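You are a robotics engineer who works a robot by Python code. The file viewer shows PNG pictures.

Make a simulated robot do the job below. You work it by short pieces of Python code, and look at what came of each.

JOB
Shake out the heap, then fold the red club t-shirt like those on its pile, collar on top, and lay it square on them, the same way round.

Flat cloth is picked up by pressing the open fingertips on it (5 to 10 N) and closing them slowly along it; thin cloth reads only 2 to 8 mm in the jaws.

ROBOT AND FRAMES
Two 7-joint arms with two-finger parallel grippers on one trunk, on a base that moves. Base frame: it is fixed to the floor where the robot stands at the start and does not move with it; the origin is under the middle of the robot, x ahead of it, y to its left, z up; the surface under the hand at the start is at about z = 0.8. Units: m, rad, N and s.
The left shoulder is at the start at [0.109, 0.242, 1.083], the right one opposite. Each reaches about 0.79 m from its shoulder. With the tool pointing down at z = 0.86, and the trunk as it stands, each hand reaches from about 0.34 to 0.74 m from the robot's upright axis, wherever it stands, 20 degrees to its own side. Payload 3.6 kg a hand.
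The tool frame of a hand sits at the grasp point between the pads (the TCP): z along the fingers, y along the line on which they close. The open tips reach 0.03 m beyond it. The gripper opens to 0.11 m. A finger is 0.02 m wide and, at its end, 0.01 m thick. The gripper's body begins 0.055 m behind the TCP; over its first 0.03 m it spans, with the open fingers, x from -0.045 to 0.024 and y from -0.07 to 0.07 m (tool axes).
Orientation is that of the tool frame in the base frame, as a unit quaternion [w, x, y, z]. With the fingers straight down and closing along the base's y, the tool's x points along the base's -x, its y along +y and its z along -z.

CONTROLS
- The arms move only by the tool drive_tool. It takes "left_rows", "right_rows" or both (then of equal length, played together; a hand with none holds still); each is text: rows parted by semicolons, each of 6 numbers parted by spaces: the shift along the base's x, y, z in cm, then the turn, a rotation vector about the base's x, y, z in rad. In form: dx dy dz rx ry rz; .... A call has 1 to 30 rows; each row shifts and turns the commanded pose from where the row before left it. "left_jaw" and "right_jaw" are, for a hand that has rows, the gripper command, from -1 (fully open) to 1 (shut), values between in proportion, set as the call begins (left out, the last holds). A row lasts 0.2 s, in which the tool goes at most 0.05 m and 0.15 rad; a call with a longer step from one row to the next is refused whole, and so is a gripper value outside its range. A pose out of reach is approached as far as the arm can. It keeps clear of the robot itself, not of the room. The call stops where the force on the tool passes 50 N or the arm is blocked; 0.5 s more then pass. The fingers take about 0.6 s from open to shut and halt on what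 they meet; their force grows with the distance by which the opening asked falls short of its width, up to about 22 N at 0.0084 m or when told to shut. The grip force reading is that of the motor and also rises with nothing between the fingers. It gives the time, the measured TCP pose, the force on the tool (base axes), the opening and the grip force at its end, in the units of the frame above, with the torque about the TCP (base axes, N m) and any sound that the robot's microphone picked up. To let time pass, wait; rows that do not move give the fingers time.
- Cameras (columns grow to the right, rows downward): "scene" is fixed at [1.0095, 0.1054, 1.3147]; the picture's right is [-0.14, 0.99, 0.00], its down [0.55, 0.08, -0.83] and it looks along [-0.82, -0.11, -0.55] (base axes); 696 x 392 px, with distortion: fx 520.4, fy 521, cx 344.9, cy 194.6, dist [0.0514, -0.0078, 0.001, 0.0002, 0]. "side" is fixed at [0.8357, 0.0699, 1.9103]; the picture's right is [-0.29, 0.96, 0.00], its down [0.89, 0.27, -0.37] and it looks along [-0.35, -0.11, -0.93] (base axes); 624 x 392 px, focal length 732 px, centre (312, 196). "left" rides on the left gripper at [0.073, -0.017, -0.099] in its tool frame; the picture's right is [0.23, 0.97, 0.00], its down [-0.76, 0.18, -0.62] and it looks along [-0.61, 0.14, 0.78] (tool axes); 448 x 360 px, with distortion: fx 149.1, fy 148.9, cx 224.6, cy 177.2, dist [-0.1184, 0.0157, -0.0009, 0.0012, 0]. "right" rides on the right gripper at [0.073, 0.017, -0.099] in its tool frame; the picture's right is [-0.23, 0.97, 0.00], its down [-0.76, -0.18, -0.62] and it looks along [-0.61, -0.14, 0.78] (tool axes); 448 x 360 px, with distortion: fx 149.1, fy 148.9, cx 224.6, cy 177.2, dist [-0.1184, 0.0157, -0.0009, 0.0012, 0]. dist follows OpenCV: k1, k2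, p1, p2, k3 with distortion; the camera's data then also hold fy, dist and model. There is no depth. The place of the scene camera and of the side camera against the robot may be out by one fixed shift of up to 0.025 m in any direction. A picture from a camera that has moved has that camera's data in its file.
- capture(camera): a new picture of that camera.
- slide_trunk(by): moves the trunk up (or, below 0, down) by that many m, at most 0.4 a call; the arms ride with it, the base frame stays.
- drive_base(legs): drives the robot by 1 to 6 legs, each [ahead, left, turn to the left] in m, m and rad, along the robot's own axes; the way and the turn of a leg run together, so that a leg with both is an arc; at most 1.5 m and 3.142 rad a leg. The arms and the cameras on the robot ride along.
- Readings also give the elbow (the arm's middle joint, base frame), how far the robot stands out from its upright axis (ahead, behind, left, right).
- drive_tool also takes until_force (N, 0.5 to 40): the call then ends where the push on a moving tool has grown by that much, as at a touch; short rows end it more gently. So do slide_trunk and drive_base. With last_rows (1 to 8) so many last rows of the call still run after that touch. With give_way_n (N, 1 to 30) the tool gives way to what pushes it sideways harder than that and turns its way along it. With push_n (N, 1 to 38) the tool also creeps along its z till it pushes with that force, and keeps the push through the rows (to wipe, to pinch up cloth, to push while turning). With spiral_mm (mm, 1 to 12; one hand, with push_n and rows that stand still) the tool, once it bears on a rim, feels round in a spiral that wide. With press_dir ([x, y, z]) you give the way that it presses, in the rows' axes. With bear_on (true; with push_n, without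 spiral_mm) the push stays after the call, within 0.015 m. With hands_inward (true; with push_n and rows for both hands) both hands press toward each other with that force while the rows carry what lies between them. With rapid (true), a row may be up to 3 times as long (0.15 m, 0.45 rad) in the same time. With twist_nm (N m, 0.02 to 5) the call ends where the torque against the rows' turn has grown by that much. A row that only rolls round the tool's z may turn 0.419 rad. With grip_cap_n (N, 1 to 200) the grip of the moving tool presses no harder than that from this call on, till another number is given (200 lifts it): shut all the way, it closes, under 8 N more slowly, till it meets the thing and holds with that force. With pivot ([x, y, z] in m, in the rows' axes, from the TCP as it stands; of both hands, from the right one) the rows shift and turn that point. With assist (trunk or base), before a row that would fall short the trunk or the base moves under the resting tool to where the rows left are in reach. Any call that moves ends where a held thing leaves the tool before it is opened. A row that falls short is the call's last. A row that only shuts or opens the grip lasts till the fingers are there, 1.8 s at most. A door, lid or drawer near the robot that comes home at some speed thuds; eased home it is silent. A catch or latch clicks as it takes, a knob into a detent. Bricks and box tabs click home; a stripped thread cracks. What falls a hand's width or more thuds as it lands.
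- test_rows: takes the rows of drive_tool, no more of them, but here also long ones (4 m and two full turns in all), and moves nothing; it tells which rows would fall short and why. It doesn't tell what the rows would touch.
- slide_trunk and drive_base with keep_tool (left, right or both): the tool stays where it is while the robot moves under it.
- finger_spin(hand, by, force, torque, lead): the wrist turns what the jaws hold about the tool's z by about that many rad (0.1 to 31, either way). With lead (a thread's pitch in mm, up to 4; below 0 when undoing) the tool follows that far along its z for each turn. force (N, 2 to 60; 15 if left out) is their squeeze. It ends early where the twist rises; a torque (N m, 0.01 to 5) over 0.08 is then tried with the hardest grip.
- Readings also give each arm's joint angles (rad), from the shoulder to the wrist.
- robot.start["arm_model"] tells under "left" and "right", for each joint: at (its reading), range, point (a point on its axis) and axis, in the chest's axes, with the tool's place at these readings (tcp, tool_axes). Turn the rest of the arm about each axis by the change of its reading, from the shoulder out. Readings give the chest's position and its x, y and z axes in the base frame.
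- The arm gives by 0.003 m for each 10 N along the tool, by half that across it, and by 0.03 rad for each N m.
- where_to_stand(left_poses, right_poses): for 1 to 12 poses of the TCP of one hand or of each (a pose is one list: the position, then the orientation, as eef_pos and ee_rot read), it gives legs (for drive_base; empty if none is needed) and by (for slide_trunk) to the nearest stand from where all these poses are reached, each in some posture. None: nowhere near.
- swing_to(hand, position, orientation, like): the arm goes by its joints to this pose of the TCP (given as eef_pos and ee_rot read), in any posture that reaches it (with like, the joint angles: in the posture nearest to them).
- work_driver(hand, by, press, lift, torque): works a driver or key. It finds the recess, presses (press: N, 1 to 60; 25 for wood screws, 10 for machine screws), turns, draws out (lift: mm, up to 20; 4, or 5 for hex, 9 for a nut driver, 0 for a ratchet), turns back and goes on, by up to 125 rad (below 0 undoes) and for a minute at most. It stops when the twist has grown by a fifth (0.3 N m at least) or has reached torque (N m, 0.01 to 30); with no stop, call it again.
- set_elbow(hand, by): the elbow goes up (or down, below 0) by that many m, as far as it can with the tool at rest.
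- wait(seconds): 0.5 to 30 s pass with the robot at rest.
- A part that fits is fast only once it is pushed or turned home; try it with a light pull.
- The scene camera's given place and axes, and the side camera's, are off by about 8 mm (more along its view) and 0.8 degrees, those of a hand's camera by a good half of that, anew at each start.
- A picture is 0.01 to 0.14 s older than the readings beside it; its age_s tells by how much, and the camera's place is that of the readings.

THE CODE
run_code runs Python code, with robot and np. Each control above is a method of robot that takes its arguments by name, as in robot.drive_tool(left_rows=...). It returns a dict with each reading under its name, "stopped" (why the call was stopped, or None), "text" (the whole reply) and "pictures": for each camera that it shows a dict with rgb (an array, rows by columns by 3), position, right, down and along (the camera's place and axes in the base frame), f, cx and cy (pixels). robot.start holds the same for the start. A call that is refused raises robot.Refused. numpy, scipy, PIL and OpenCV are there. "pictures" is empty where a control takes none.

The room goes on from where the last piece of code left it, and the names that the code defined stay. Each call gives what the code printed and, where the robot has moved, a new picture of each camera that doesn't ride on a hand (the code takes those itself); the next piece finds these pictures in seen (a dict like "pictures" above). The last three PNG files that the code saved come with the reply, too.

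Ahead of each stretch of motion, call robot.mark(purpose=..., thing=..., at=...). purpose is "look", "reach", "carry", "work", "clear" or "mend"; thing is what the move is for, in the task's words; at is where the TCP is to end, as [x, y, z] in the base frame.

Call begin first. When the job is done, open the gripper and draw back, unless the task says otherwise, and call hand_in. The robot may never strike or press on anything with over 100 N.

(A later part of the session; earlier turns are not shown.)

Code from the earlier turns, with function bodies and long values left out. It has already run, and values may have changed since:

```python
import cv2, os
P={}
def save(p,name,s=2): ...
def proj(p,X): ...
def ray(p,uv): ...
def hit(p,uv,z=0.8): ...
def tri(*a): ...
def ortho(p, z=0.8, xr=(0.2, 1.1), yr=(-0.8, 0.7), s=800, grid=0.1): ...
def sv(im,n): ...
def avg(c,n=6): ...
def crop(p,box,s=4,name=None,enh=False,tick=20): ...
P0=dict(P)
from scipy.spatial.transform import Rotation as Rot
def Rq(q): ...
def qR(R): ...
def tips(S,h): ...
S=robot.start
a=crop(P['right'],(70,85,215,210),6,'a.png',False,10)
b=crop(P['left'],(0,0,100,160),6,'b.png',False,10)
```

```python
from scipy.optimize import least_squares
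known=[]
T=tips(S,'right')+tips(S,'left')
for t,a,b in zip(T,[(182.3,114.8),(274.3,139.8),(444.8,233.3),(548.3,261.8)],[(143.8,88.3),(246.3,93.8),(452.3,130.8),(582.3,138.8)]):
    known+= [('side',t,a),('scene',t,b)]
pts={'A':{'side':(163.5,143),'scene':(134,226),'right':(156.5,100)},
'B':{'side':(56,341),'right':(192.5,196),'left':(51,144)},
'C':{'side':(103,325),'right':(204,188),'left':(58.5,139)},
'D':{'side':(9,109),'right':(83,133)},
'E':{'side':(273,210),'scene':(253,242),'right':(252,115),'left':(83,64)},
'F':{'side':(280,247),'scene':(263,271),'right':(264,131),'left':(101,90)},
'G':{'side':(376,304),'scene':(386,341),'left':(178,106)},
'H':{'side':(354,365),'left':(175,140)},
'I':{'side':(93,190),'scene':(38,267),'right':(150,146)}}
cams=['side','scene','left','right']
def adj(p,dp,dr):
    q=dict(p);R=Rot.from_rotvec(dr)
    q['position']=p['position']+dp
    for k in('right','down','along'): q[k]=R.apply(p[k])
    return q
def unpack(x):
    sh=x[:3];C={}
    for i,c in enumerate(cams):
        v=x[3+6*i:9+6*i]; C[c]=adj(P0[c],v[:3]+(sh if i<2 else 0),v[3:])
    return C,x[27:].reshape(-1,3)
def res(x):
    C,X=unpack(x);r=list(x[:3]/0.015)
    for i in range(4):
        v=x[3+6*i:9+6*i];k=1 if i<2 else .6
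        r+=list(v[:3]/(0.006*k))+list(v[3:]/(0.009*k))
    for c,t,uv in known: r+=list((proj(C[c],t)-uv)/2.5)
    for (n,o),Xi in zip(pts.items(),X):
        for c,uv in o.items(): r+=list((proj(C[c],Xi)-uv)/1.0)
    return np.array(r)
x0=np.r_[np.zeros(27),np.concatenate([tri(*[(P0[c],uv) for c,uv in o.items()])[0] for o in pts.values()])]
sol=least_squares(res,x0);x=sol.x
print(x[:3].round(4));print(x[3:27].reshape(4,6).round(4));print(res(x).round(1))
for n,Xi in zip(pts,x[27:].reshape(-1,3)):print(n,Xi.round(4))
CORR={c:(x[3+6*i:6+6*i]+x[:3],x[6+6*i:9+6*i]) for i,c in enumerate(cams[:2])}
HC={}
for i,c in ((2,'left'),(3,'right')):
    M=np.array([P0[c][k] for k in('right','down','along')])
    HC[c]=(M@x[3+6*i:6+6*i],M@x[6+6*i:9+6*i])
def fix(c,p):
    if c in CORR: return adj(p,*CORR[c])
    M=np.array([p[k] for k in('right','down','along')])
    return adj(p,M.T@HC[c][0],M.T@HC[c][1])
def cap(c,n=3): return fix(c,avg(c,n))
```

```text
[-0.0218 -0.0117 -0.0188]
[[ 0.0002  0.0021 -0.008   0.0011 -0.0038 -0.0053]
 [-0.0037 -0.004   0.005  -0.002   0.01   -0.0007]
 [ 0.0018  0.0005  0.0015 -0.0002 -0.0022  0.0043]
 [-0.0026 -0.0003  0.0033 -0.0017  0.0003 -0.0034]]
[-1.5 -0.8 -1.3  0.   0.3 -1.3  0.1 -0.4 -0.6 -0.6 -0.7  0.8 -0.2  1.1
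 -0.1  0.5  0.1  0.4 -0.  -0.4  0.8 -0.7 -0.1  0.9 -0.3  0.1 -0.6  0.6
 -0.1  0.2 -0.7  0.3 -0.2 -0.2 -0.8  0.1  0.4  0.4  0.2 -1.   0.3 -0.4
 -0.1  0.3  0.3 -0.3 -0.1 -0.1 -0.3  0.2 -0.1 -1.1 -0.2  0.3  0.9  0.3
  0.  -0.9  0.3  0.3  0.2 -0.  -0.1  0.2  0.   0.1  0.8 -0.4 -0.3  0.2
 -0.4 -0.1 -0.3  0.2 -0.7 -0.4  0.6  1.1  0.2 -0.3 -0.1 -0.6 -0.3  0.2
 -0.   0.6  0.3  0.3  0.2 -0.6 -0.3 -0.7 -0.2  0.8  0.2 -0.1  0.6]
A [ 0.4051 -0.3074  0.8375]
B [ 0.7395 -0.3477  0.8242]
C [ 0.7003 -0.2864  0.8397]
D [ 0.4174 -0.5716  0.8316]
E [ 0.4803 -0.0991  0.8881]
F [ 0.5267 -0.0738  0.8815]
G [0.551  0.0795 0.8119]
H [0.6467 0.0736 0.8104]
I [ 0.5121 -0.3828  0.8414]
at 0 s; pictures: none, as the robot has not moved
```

```python
from scipy.interpolate import PchipInterpolator
from scipy.spatial.transform import Slerp
RD=Rq([0,0,1,0])
def ori(yaw=0,pitch=0,roll=0):
    # fingers down; pitch>0 swings the fingertips ahead, roll>0 swings them to the left; then yaw about z (degrees)
    return Rot.from_euler('z',yaw,degrees=True)*Rot.from_euler('y',-pitch,degrees=True)*Rot.from_euler('x',roll,degrees=True)*RD
def cur(h): return np.array(S[h+'_eef_pos'],float),Rq(S[h+'_ee_rot'])
def jaw(w): return float(np.clip(1-2*w/0.11,-1,1))
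def plan(W,step=0.045,rstep=0.135,ease=True,start=None):
    # W: {hand:[(pos,R or None),...]} equal lengths
    K={}
    for h,w in W.items():
        p,R=start[h] if start else cur(h);ps=[p];Rs=[R]
        for a,b in w:
            ps.append(ps[-1] if a is None else np.array(a,float));Rs.append(Rs[-1] if b is None else b)
        K[h]=(np.array(ps),Rs)
    m=len(next(iter(K.values()))[0])
    seg=[max(max(np.linalg.norm(ps[i+1]-ps[i])/step,(Rs[i+1]*Rs[i].inv()).magnitude()/rstep,1e-3) for ps,Rs in K.values()) for i in range(m-1)]
    t=np.r_[0,np.cumsum(seg)]
    tt=np.linspace(0,t[-1],600);F={}
    for h,(ps,Rs) in K.items():
        F[h]=(PchipInterpolator(t,ps) if m>2 else (lambda u,ps=ps:ps[0]+np.outer(u/t[-1],ps[1]-ps[0])),Slerp(t,Rot.concatenate(Rs)))
    d=np.zeros(599)
    for h,(f,g) in F.items():
        G=g(tt);d=np.maximum(d,np.maximum(np.linalg.norm(np.diff(f(tt),axis=0),axis=1)/step,(G[1:]*G[:-1].inv()).magnitude()/rstep))
    s=np.r_[0,np.cumsum(d+1e-9)]
    n=max(1,int(np.ceil(s[-1]+(1 if ease and s[-1]>1 else 0))))
    w=np.ones(n)
    if ease and n>2: w[0]=w[-1]=0.5
    u=np.clip(np.interp(np.r_[0,np.cumsum(w)]/w.sum()*s[-1],s,tt),0,t[-1])
    out={}
    for h,(f,g) in F.items():
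        G=g(u);out[h]=np.hstack([np.diff(f(u),axis=0)*100,(G[1:]*G[:-1].inv()).as_rotvec()])
    return out
def txt(r): return '; '.join(' '.join('%.4f'%v for v in x) for x in r)
def show():
    for h in('left','right'):
        print(h,np.round(S[h+'_eef_pos'],3),'F',np.round(S[h+'_contact_force'],1),'w',S[h+'_grip_width'],'g',S[h+'_grip_force'],'j',np.round(S[h+'_joint angles'],2))
    print('t',S['time_s'],'stopped',S['stopped'],'chest',S['chest position'])
def upd(r):
    global S
    S={**S,**r}; return r
def run(rows,jl=None,jr=None,quiet=False,**kw):
    n=len(next(iter(rows.values())))
    for i in range(0,n,30):
        a={h+'_rows':txt(r[i:i+30]) for h,r in rows.items()}
        if jl is not None:a['left_jaw']=jl
        if jr is not None:a['right_jaw']=jr
        r=upd(robot.drive_tool(**a,**kw))
        if r['stopped']:break
    if not quiet: show()
    return r
def go(L=None,R=None,jl=None,jr=None,step=0.045,rstep=0.135,ease=True,**kw):
    W={}
    if L:W['left']=L
    if R:W['right']=R
    return run(plan(W,step,rstep,ease),jl,jr,**kw)
def test(L=None,R=None):
    W={}
    if L:W['left']=L
    if R:W['right']=R
    rows=plan(W,0.045,0.135)
    k=int(np.ceil(len(next(iter(rows.values())))/30))
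    if k>1: rows=plan(W,0.045*k,0.135*k)
    r=robot.test_rows(**{h+'_rows':txt(v[:30]) for h,v in rows.items()});print(r['text']);return r
robot.mark(purpose='reach',thing='red club t-shirt (heap), collar end',at=[0.42,-0.09,0.94])
r=go(R=[([0.42,-0.09,0.94],ori())])
print(r['text']);print(r['pictures'].keys())
p=cap('right');pr1=p;crop(p,(90,20,360,230),4,'a.png',True)
```

```text
left [0.514 0.19  1.105] F [-0.1 -0.3 -0.2] w 0.1101 g 0.0 j [ 2.4   0.65 -1.71  1.6   2.83 -2.21  1.76]
right [ 0.42 -0.09  0.94] F [ 0.2 -0.1  0. ] w 0.1101 g 0.0 j [ 2.06  0.54 -1.66  2.11 -1.94  1.8  -2.15]
t 2.0 stopped None chest [0.0908, -0.0, 1.0876]
time_s: 2.0
left_eef_pos: [0.5135, 0.1903, 1.1047]
left_ee_rot: [-0.003, -0.001, 1.0, -0.001]
left_contact_force: [-0.1, -0.3, -0.2]
left_torque: [0.03, -0.01, -0.01]
left_grip_width: 0.1101
left_grip_force: 0.0
left_joint angles: [2.405, 0.648, -1.71, 1.602, 2.831, -2.211, 1.758]
left_elbow: [0.334, 0.4069, 1.2259]
right_eef_pos: [0.4199, -0.09, 0.9399]
right_ee_rot: [0.0, 0.003, 1.0, 0.003]
right_contact_force: [0.2, -0.1, 0.0]
right_torque: [0.01, 0.03, 0.0]
right_grip_width: 0.1101
right_grip_force: 0.0
right_joint angles: [2.063, 0.543, -1.663, 2.108, -1.941, 1.798, -2.149]
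right_elbow: [0.384, -0.378, 1.147]
right joints allow a turn about the tool's z of: [5.76, -0.873]
trunk travel left (down, up): [-0.201, 0.562]
robot x, y, heading: [0.0025, -0.0012, -0.001]
stands out: [0.57, 0.27, 0.48, 0.44]
chest position: [0.0908, -0.0, 1.0876]
chest axes: [[0.968, 0.0, -0.2508], [0.0, 1.0, 0.0], [0.2508, 0.0, 0.968]]
dict_keys([])
at 2 s; pictures: scene, side, a.png
```

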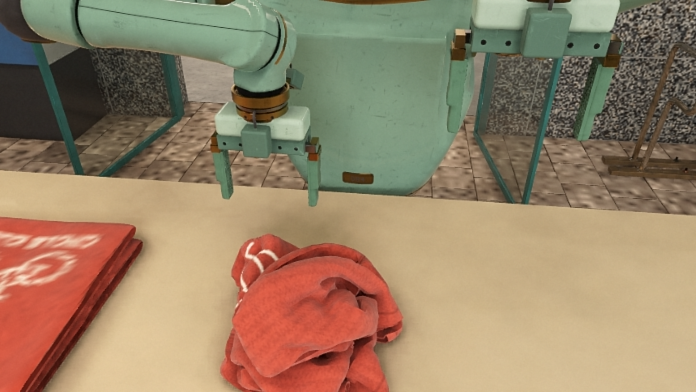

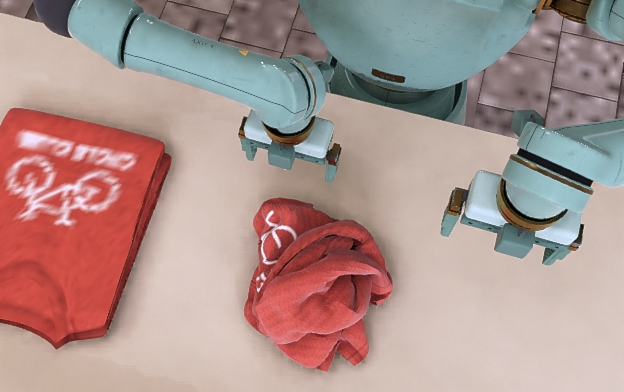

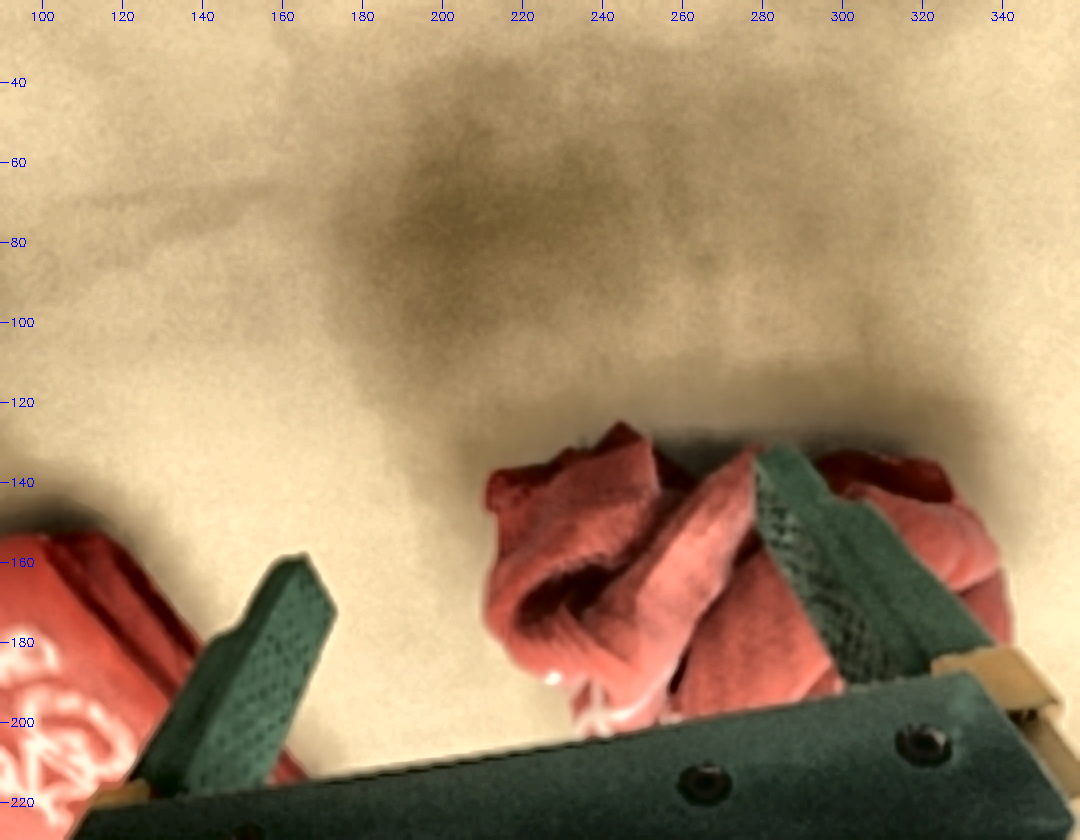

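```python
p=cap('right',8);pr1=p;crop(p,(200,112,300,212),9,'a.png',False,10)
crop(P0['left'],(70,30,150,100),10,'b.png',False,10)
crop(P0['right'],(228,70,300,130),12,'c.png',False,10)
PR=fix('right',P0['right']);PL=fix('left',P0['left']);PS=fix('side',P0['side']);PC=fix('scene',P0['scene'])
print(tri((pr1,(245,125)),(PR,(260,80)),(PL,(123,39))))
print(tri((pr1,(212,138)),(PR,(237,89)),(PL,(100,39))))
print(tri((pr1,(252,131)),(PR,(266,82)),(PS,(313,205))))
print(tri((pr1,(278,131)),(PR,(283,84)),(PL,(140,50))))
```

```text
(array([ 0.42798537, -0.0596284 ,  0.80839111]), [0.0017395353192110826, 0.0012489662893605516, 0.0008395629251508646])
(array([ 0.43607276, -0.11642946,  0.80739003]), [0.0030693711216816725, 0.001258359651949588, 0.002470707245313249])
(array([ 0.4327809 , -0.05199793,  0.82921575]), [0.0008699861109569816, 0.0019525739126708913, 0.0011452373220171167])
(array([ 0.44382134, -0.01173727,  0.82481558]), [0.0011506417940623187, 0.000984479466545119, 0.00020878470459324177])
at 2 s; pictures: a.png, b.png, c.png
```

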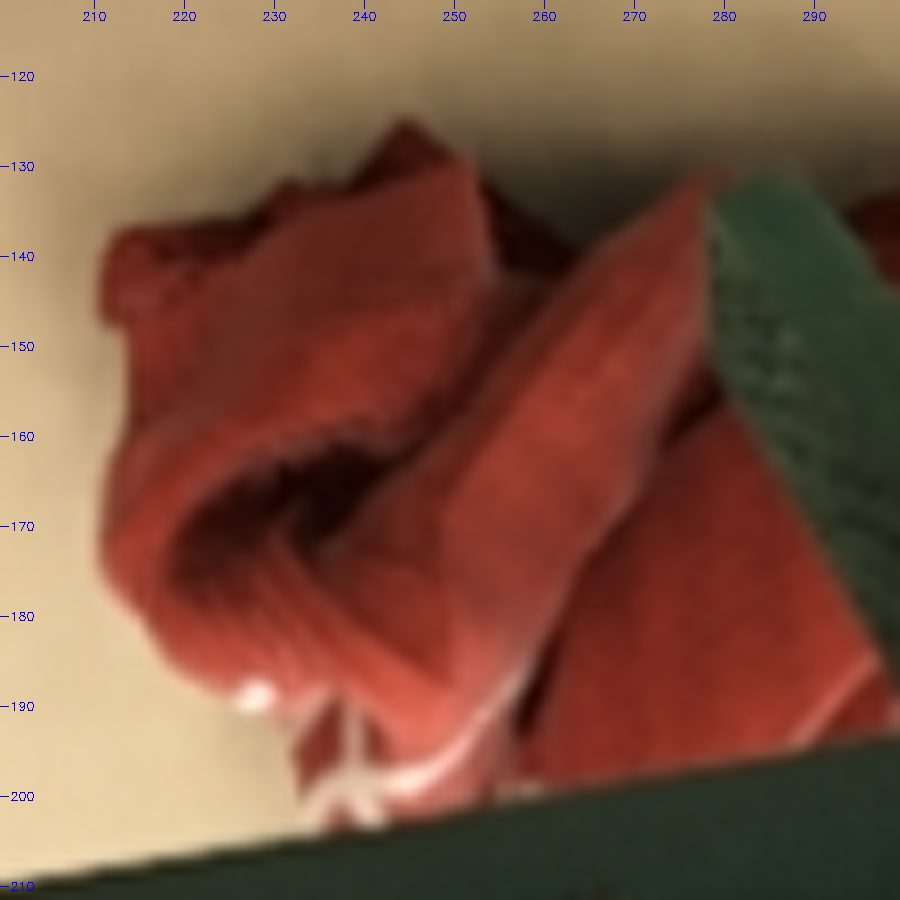

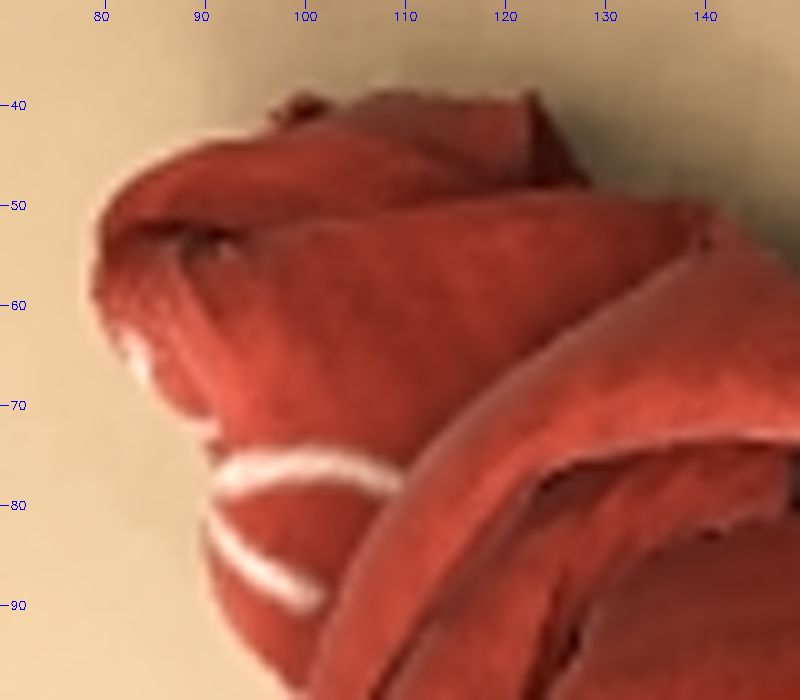

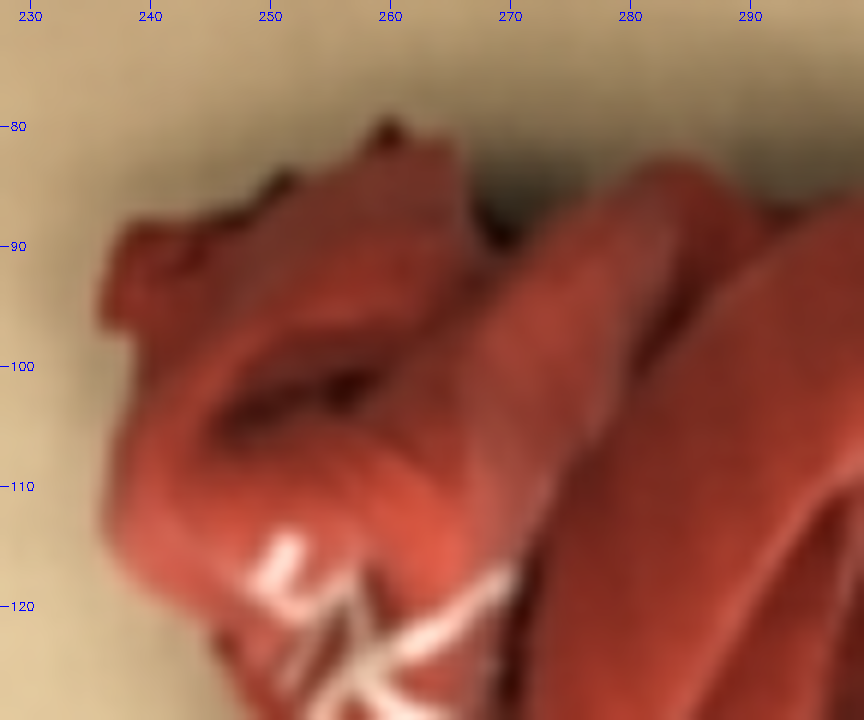

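```python
robot.mark(purpose='reach',thing='red club t-shirt, shoulder at the near edge of the heap',at=[0.442,-0.08,0.832])
go(R=[([0.438,-0.08,0.885],None),([0.442,-0.08,0.855],None)],jr=jaw(0.06))
r=run({'right':np.array([[0,0,-0.4,0,0,0]]*10)},until_force=6)
p=cap('right');crop(p,(120,60,340,230),4,'a.png')
```

```text
left [0.514 0.19  1.105] F [ 0.  -0.1 -0.2] w 0.1101 g 0.0 j [ 2.4   0.65 -1.71  1.6   2.83 -2.21  1.76]
right [ 0.442 -0.08   0.855] F [-0.1 -0.2  0.3] w 0.06 g 0.0 j [ 1.9   0.48 -1.78  2.01 -2.08  1.66 -2.12]
t 3.0 stopped None chest [0.0908, 0.0001, 1.0876]
left [0.513 0.19  1.105] F [-0.5 -0.2  0.1] w 0.1101 g 0.0 j [ 2.4   0.65 -1.71  1.6   2.83 -2.21  1.76]
right [ 0.441 -0.08   0.838] F [ 0.3 -0.1  2.3] w 0.06 g 0.4 j [ 1.87  0.48 -1.81  2.01 -2.11  1.63 -2.1 ]
t 5.1 stopped stopped in row 7 (right hand): the force on the tool changed by as much as was asked; the commanded pose now lies on the row's line, as far along as the tool got chest [0.0904, 0.0001, 1.0876]
at 6 s; pictures: scene, side, a.png
```

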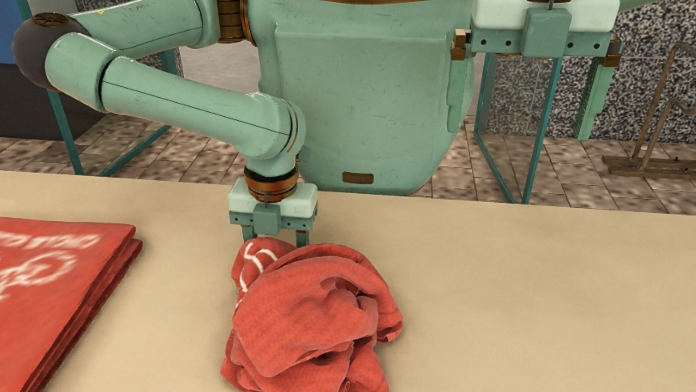

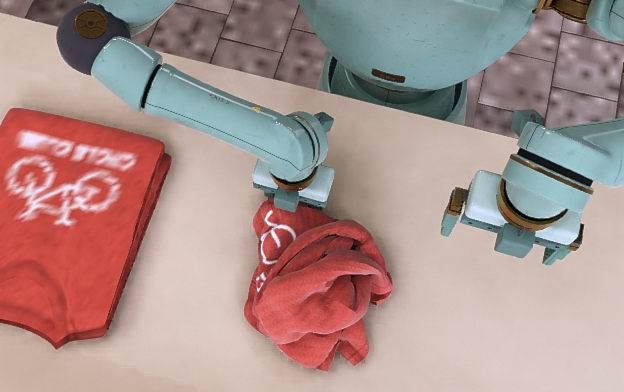

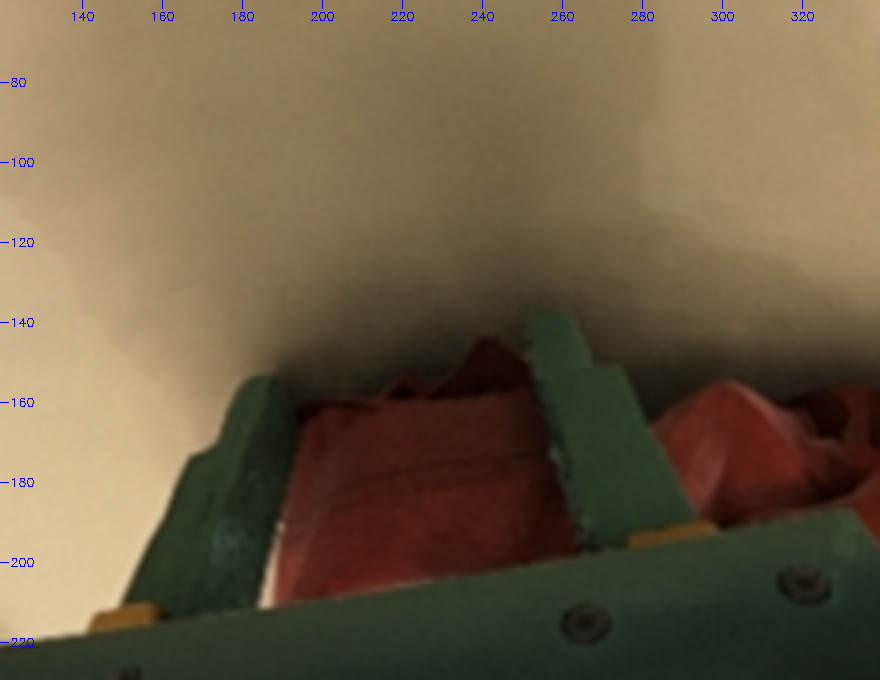

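```python
r=run({'right':np.zeros((5,6))},jr=1,push_n=5,grip_cap_n=200)
print(r['text'][:300])
p=cap('right');crop(p,(120,60,340,230),4,'a.png')
test(R=[([0.46,-0.06,1.0],None),([0.50,-0.05,1.2],ori(0,30))])
```

```text
left [0.513 0.19  1.105] F [-0.1  0.  -0.1] w 0.1101 g 0.1 j [ 2.4   0.65 -1.71  1.6   2.83 -2.21  1.76]
right [ 0.441 -0.079  0.836] F [0.6 0.1 4.6] w 0.0038 g 5.8 j [ 1.87  0.47 -1.81  2.   -2.12  1.62 -2.09]
t 12.1 stopped None chest [0.0905, 0.0001, 1.0877]
time_s: 12.1
left_eef_pos: [0.5133, 0.1904, 1.1048]
left_ee_rot: [-0.003, -0.001, 1.0, -0.001]
left_contact_force: [-0.1, 0.0, -0.1]
left_mean force: [-0.32, -0.09, -0.08]
left_torque: [0.01, 0.0, -0.01]
left_grip_width: 0.1101
left_grip_force: 0.1
left_joint angles: [2.405, 0.648, -1.71, 1.602, 2.8
every row is in reach
at 13 s; pictures: scene, side, a.png
```

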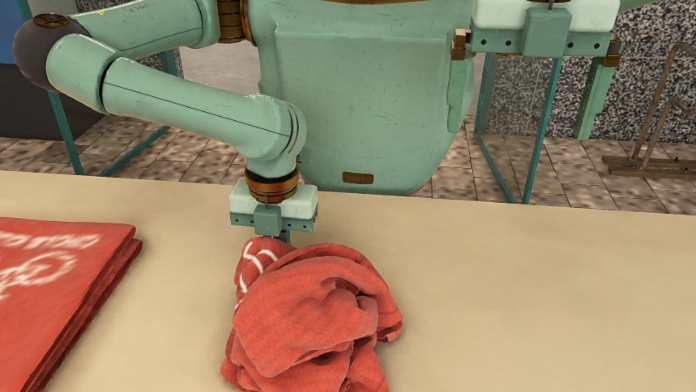

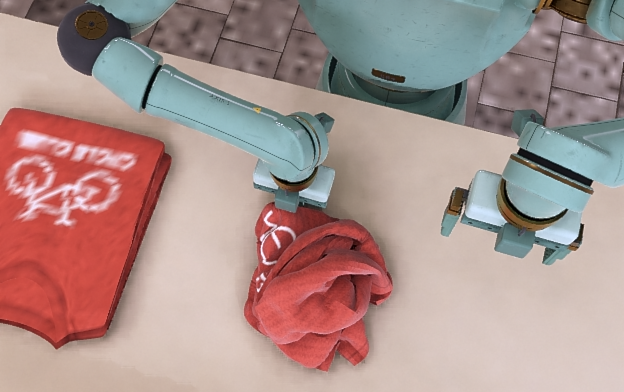

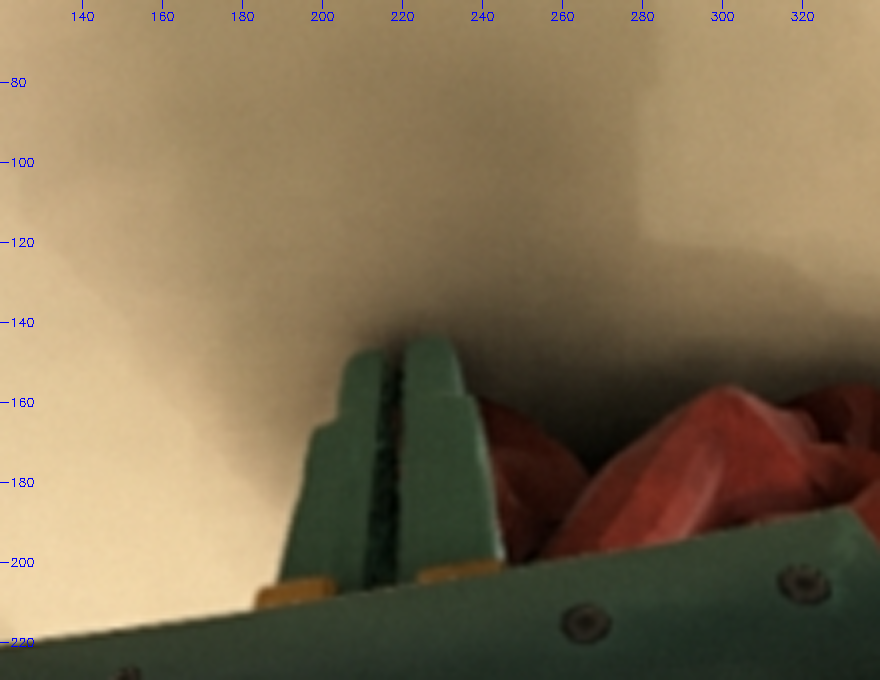

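```python
robot.mark(purpose='work',thing='red club t-shirt: lift the heap by its collar to shake it out',at=[0.48,-0.06,1.02])
go(R=[([0.455,-0.075,0.90],None),([0.48,-0.06,1.02],None)],step=0.035)
p=cap('right');crop(p,(120,60,340,230),4,'a.png')
```

```text
left [0.514 0.19  1.105] F [-0.2 -0.1 -0.1] w 0.1101 g 0.1 j [ 2.4   0.65 -1.71  1.6   2.83 -2.21  1.76]
right [ 0.48  -0.061  1.018] F [ 0.2  0.1 -0.6] w 0.0034 g 4.5 j [ 2.23  0.39 -1.66  1.74 -1.81  1.91 -2.43]
t 14.5 stopped None chest [0.0909, -0.0, 1.0876]
at 15 s; pictures: scene, side, a.png
```

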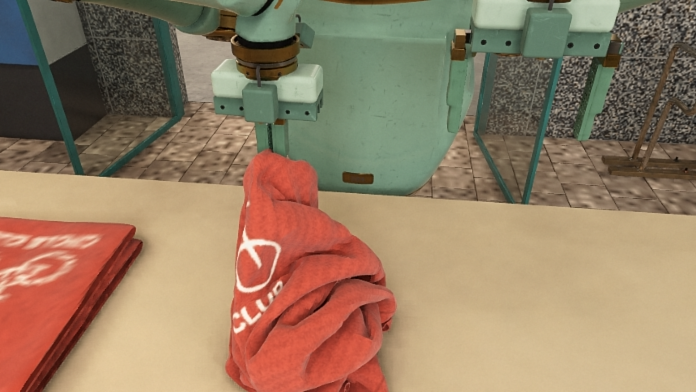

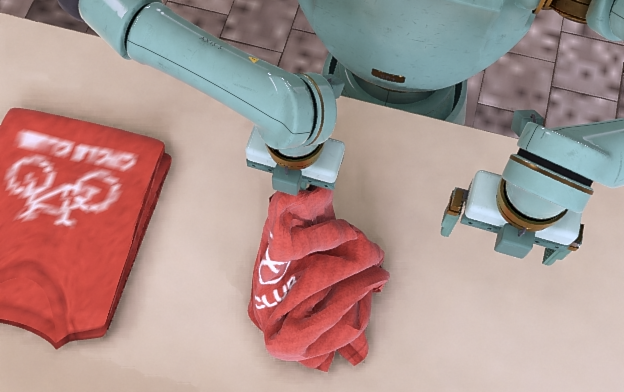

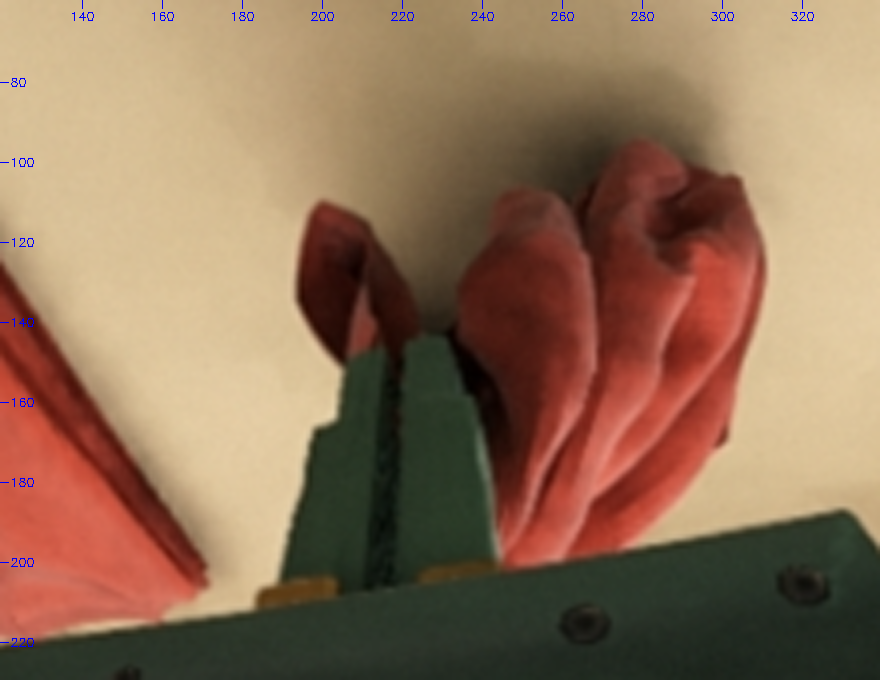

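```python
robot.mark(purpose='work',thing='red club t-shirt: lift the heap by its collar to shake it out',at=[0.52,-0.05,1.6])
go(R=[([0.52,-0.05,1.22],ori(0,20))])
r=upd(robot.slide_trunk(by=0.38));show();print(r['chest axes'])
p=cap('right');q=cap('left');sv(np.hstack([cv2.resize(x['rgb'],None,fx=2,fy=2,interpolation=cv2.INTER_CUBIC) for x in (p,q)]),'a.png')
```

```text
left [0.514 0.19  1.105] F [-0.3 -0.2  0. ] w 0.1101 g 0.1 j [ 2.4   0.65 -1.71  1.6   2.83 -2.21  1.76]
right [ 0.52 -0.05  1.22] F [-0.1 -0.3 -1.3] w 0.0035 g 4.9 j [ 2.64  0.25 -1.68  1.35 -1.83  2.07 -2.74]
t 16.8 stopped None chest [0.0908, -0.0, 1.0876]
left [0.514 0.191 1.484] F [-0.1  0.1  0. ] w 0.1101 g 0.0 j [ 2.14  0.44 -1.87  1.15  2.8  -2.15  1.43]
right [ 0.52  -0.05   1.599] F [-0.2 -0.1 -1.4] w 0.0035 g 4.9 j [ 2.36  0.06 -1.91  0.91 -1.69  1.96 -3.  ]
t 22.4 stopped None chest [0.0044, 0.0002, 1.4665]
[[0.9999, 0.0, -0.0103], [0.0, 1.0, -0.0001], [0.0103, 0.0001, 0.9999]]
at 23 s; pictures: scene, side, a.png
```

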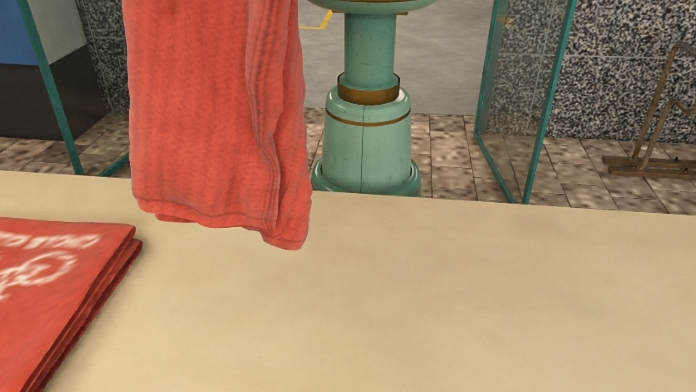

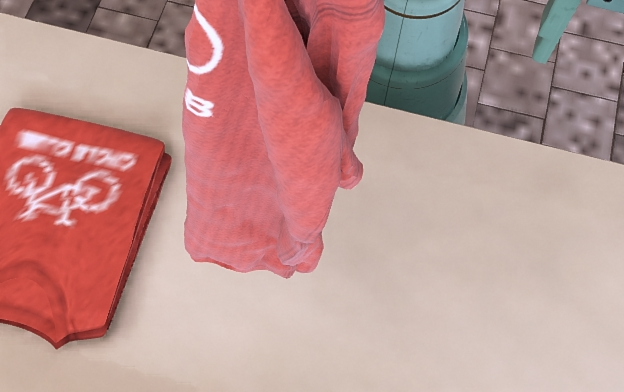

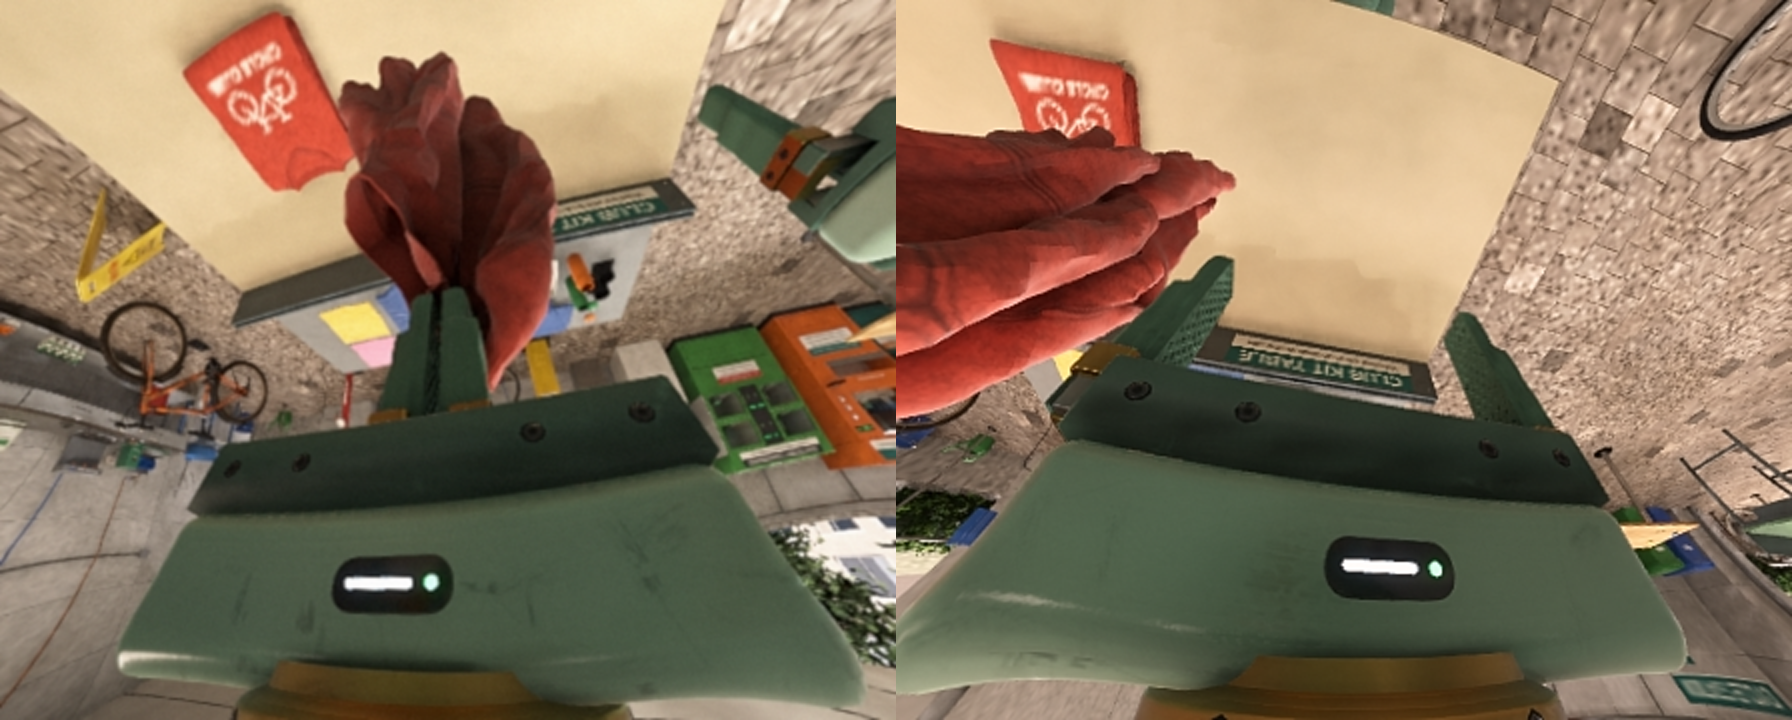

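```python
def rect(p,target,f=500,W=700,H=900,up=(0,0,1),enh=True):
    a=np.array(target,float)-p['position'];a/=np.linalg.norm(a)
    r=np.cross(a,up);r/=np.linalg.norm(r);d=np.cross(a,r)
    u,v=np.meshgrid(np.arange(W)-W/2,np.arange(H)-H/2)
    X=p['position']+a+u[...,None]/f*r+v[...,None]/f*d
    uv=proj(p,X).astype(np.float32)
    im=cv2.remap(p['rgb'],uv[...,0],uv[...,1],cv2.INTER_CUBIC)
    if enh:
        lab=cv2.cvtColor(im,cv2.COLOR_RGB2LAB)
        lab[...,0]=cv2.createCLAHE(2.5,(4,4)).apply(lab[...,0]); im=cv2.cvtColor(lab,cv2.COLOR_LAB2RGB)
    return dict(rgb=im,position=p['position'],right=r,down=d,along=a,f=f,cx=W/2,cy=H/2)
pl=cap('left',6);pr=cap('right',6)
vl=rect(pl,[0.53,-0.03,1.25],700);vr=rect(pr,[0.54,-0.05,1.3],700,up=(1,0,0))
sv(np.hstack([vl['rgb'],vr['rgb']]),'a.png')
ps=cap('side');pc=cap('scene')
crop(ps,(160,0,420,290),3,'b.png',True);crop(pc,(110,0,330,260),3,'c.png',True)
print(tri((ps,(290,277)),(pc,(297,248))))
```

```text
(array([ 0.58540639, -0.02606625,  0.96962849]), [0.011553150450691241, 0.011553150450691258])
at 23 s; pictures: a.png, b.png, c.png
```

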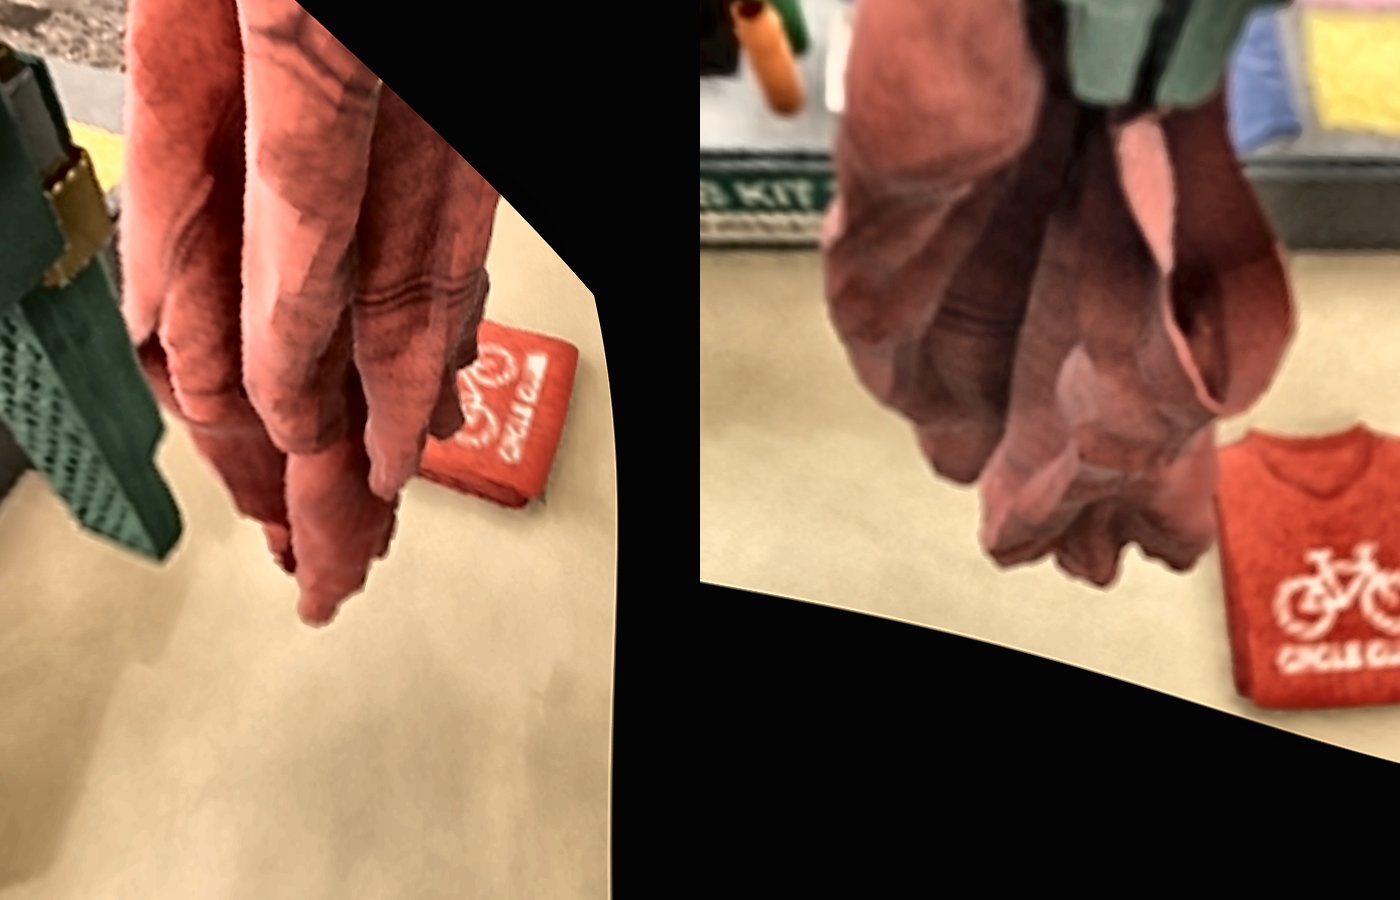

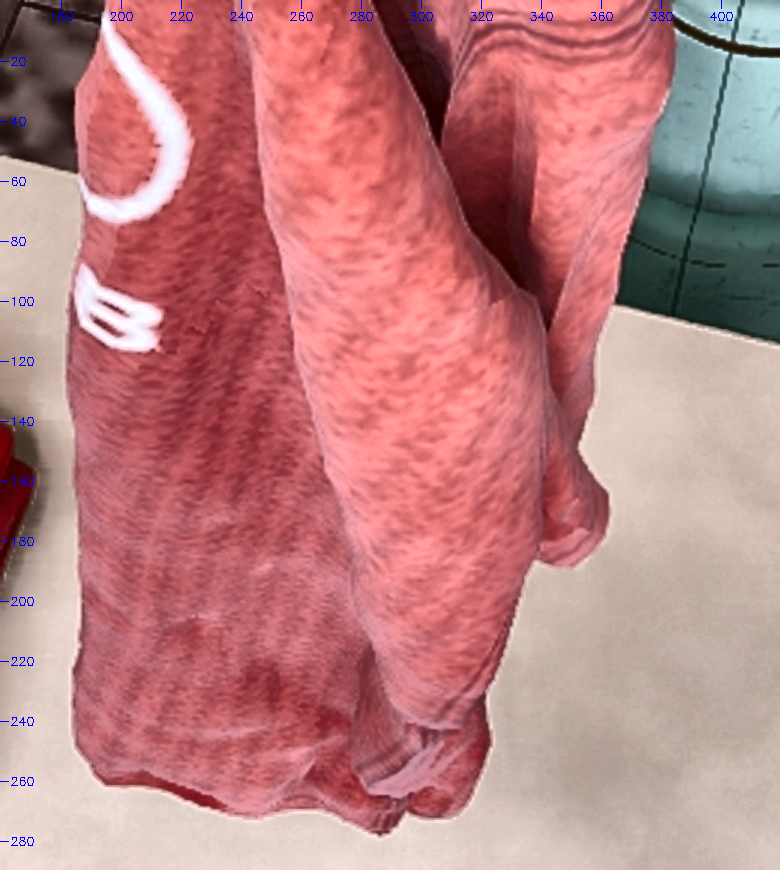

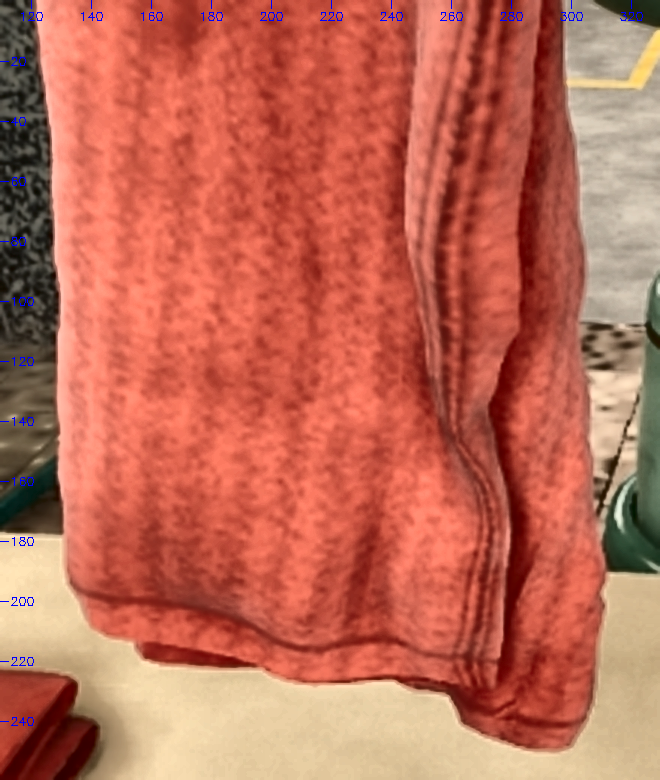

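```python
Lw=[([0.45,0.21,1.40],ori(-35,45)),([0.42,0.15,1.33],ori(-60,90))]
Rw=[([0.52,-0.055,1.6],Rot.from_euler('y',-20,degrees=True)*ori(-30)),([0.52,-0.06,1.6],Rot.from_euler('y',-20,degrees=True)*ori(-60))]
r=test(L=Lw,R=Rw)
for x in (0.78,0.84,0.88):
    for pt in (0,30,45):
        r=robot.where_to_stand(left_poses=[[x,0.3,0.835]+qR(ori(0,pt))],right_poses=[[x-0.06,-0.3,0.835]+qR(ori(0,pt))]);print(x,pt,r['text'])
```

```text
every row is in reach
0.78 0 legs: [[0.15, 0.0, 0.0]]
by: -0.3
0.78 30 legs: [[0.15, 0.075, 0.0]]
by: -0.3
0.78 45 legs: []
by: -0.5
0.84 0 legs: None
by: None
0.84 30 legs: [[0.15, 0.0, 0.0]]
by: -0.3
0.84 45 legs: [[0.15, 0.075, 0.0]]
by: -0.3
0.88 0 legs: None
by: None
0.88 30 legs: None
by: None
0.88 45 legs: [[0.15, 0.0, 0.0]]
by: -0.3
at 23 s; pictures: scene, side
```

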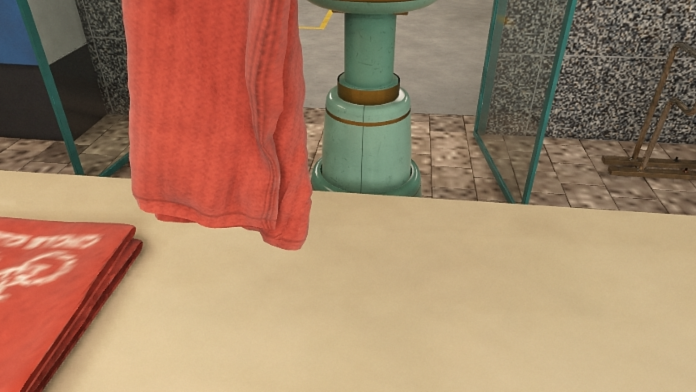

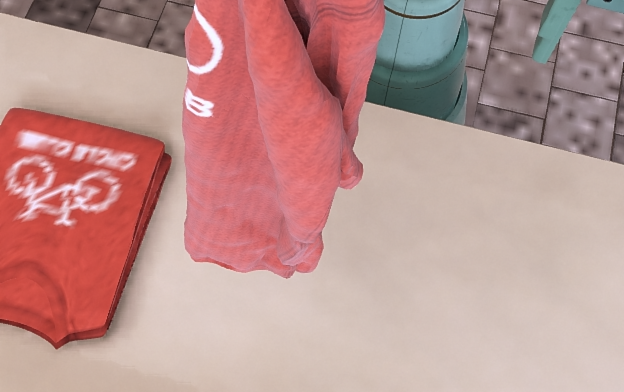

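```python
print('chest label',tri((PS,(388,76)),(PC,(358,178))))
robot.mark(purpose='reach',thing='red club t-shirt, free shoulder',at=[0.42,0.15,1.33])
go(L=Lw,R=Rw,jl=jaw(0.07))
def looks(t=(0.52,-0.05,1.35),f=520):
    global pl,pr,ps,pc,vl,vr
    pl=cap('left',5);pr=cap('right',5);ps=cap('side');pc=cap('scene')
    vl=rect(pl,t,f);vr=rect(pr,t,700,up=(1,0,0))
    sv(np.hstack([vl['rgb'],vr['rgb']]),'a.png')
looks()
```

```text
chest label (array([ 1.62356001e-01, -4.27382459e-04,  8.00240431e-01]), [0.0006351659780844494, 0.0006351659780844614])
left [0.419 0.15  1.331] F [-0.8 -0.9 -0.4] w 0.0701 g 0.0 j [ 1.33  1.22 -1.77  2.15  0.97  0.37  0.08]
right [ 0.52 -0.06  1.6 ] F [ 0.1  0.  -1.2] w 0.0032 g 4.8 j [ 2.35  0.1  -1.89  0.93 -1.72  1.97 -1.97]
t 26.7 stopped None chest [0.004, 0.0003, 1.4666]
at 29 s; pictures: scene, side, a.png
```

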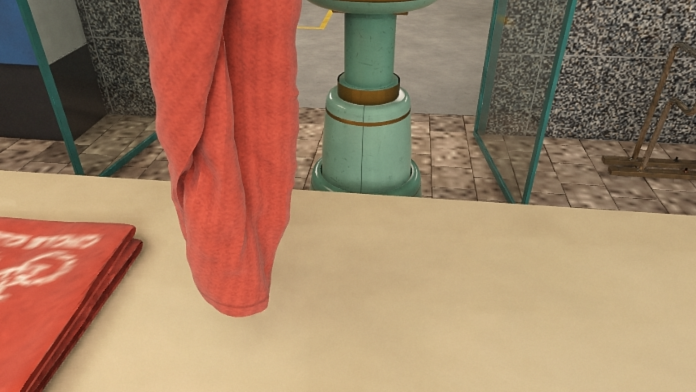

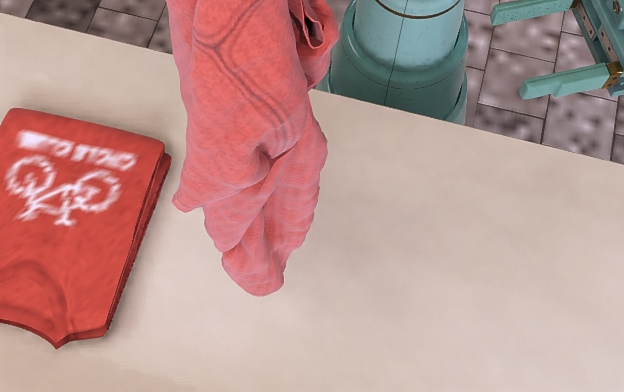

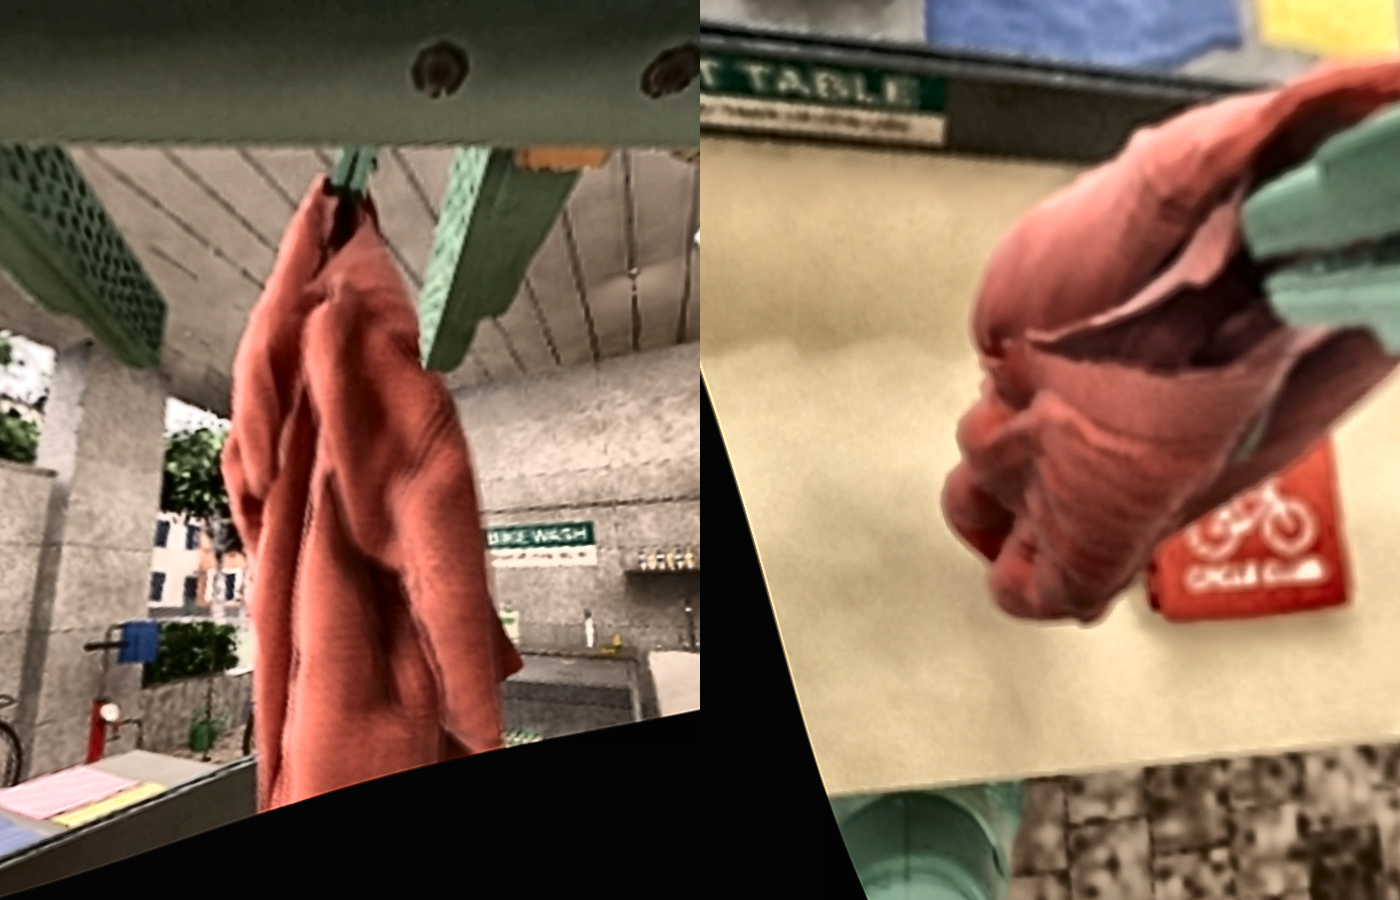

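```python
a=robot.capture(camera='side')['pictures']['side']['rgb'].astype(int)
pl=cap('left',8);pr=cap('right',8);ps=cap('side');pc=cap('scene')
print(np.abs(a-ps['rgb']).mean())
vl=rect(pl,(0.51,-0.05,1.36),900,800,1100);vr=rect(pr,(0.5,-0.04,1.35),1000,800,1100,up=(1,0,0))
sv(np.hstack([vl['rgb'],vr['rgb']]),'a.png')
crop(ps,(150,0,370,310),4,'b.png',True)
```

```text
0.5776766636141636
at 29 s; pictures: a.png, b.png
```

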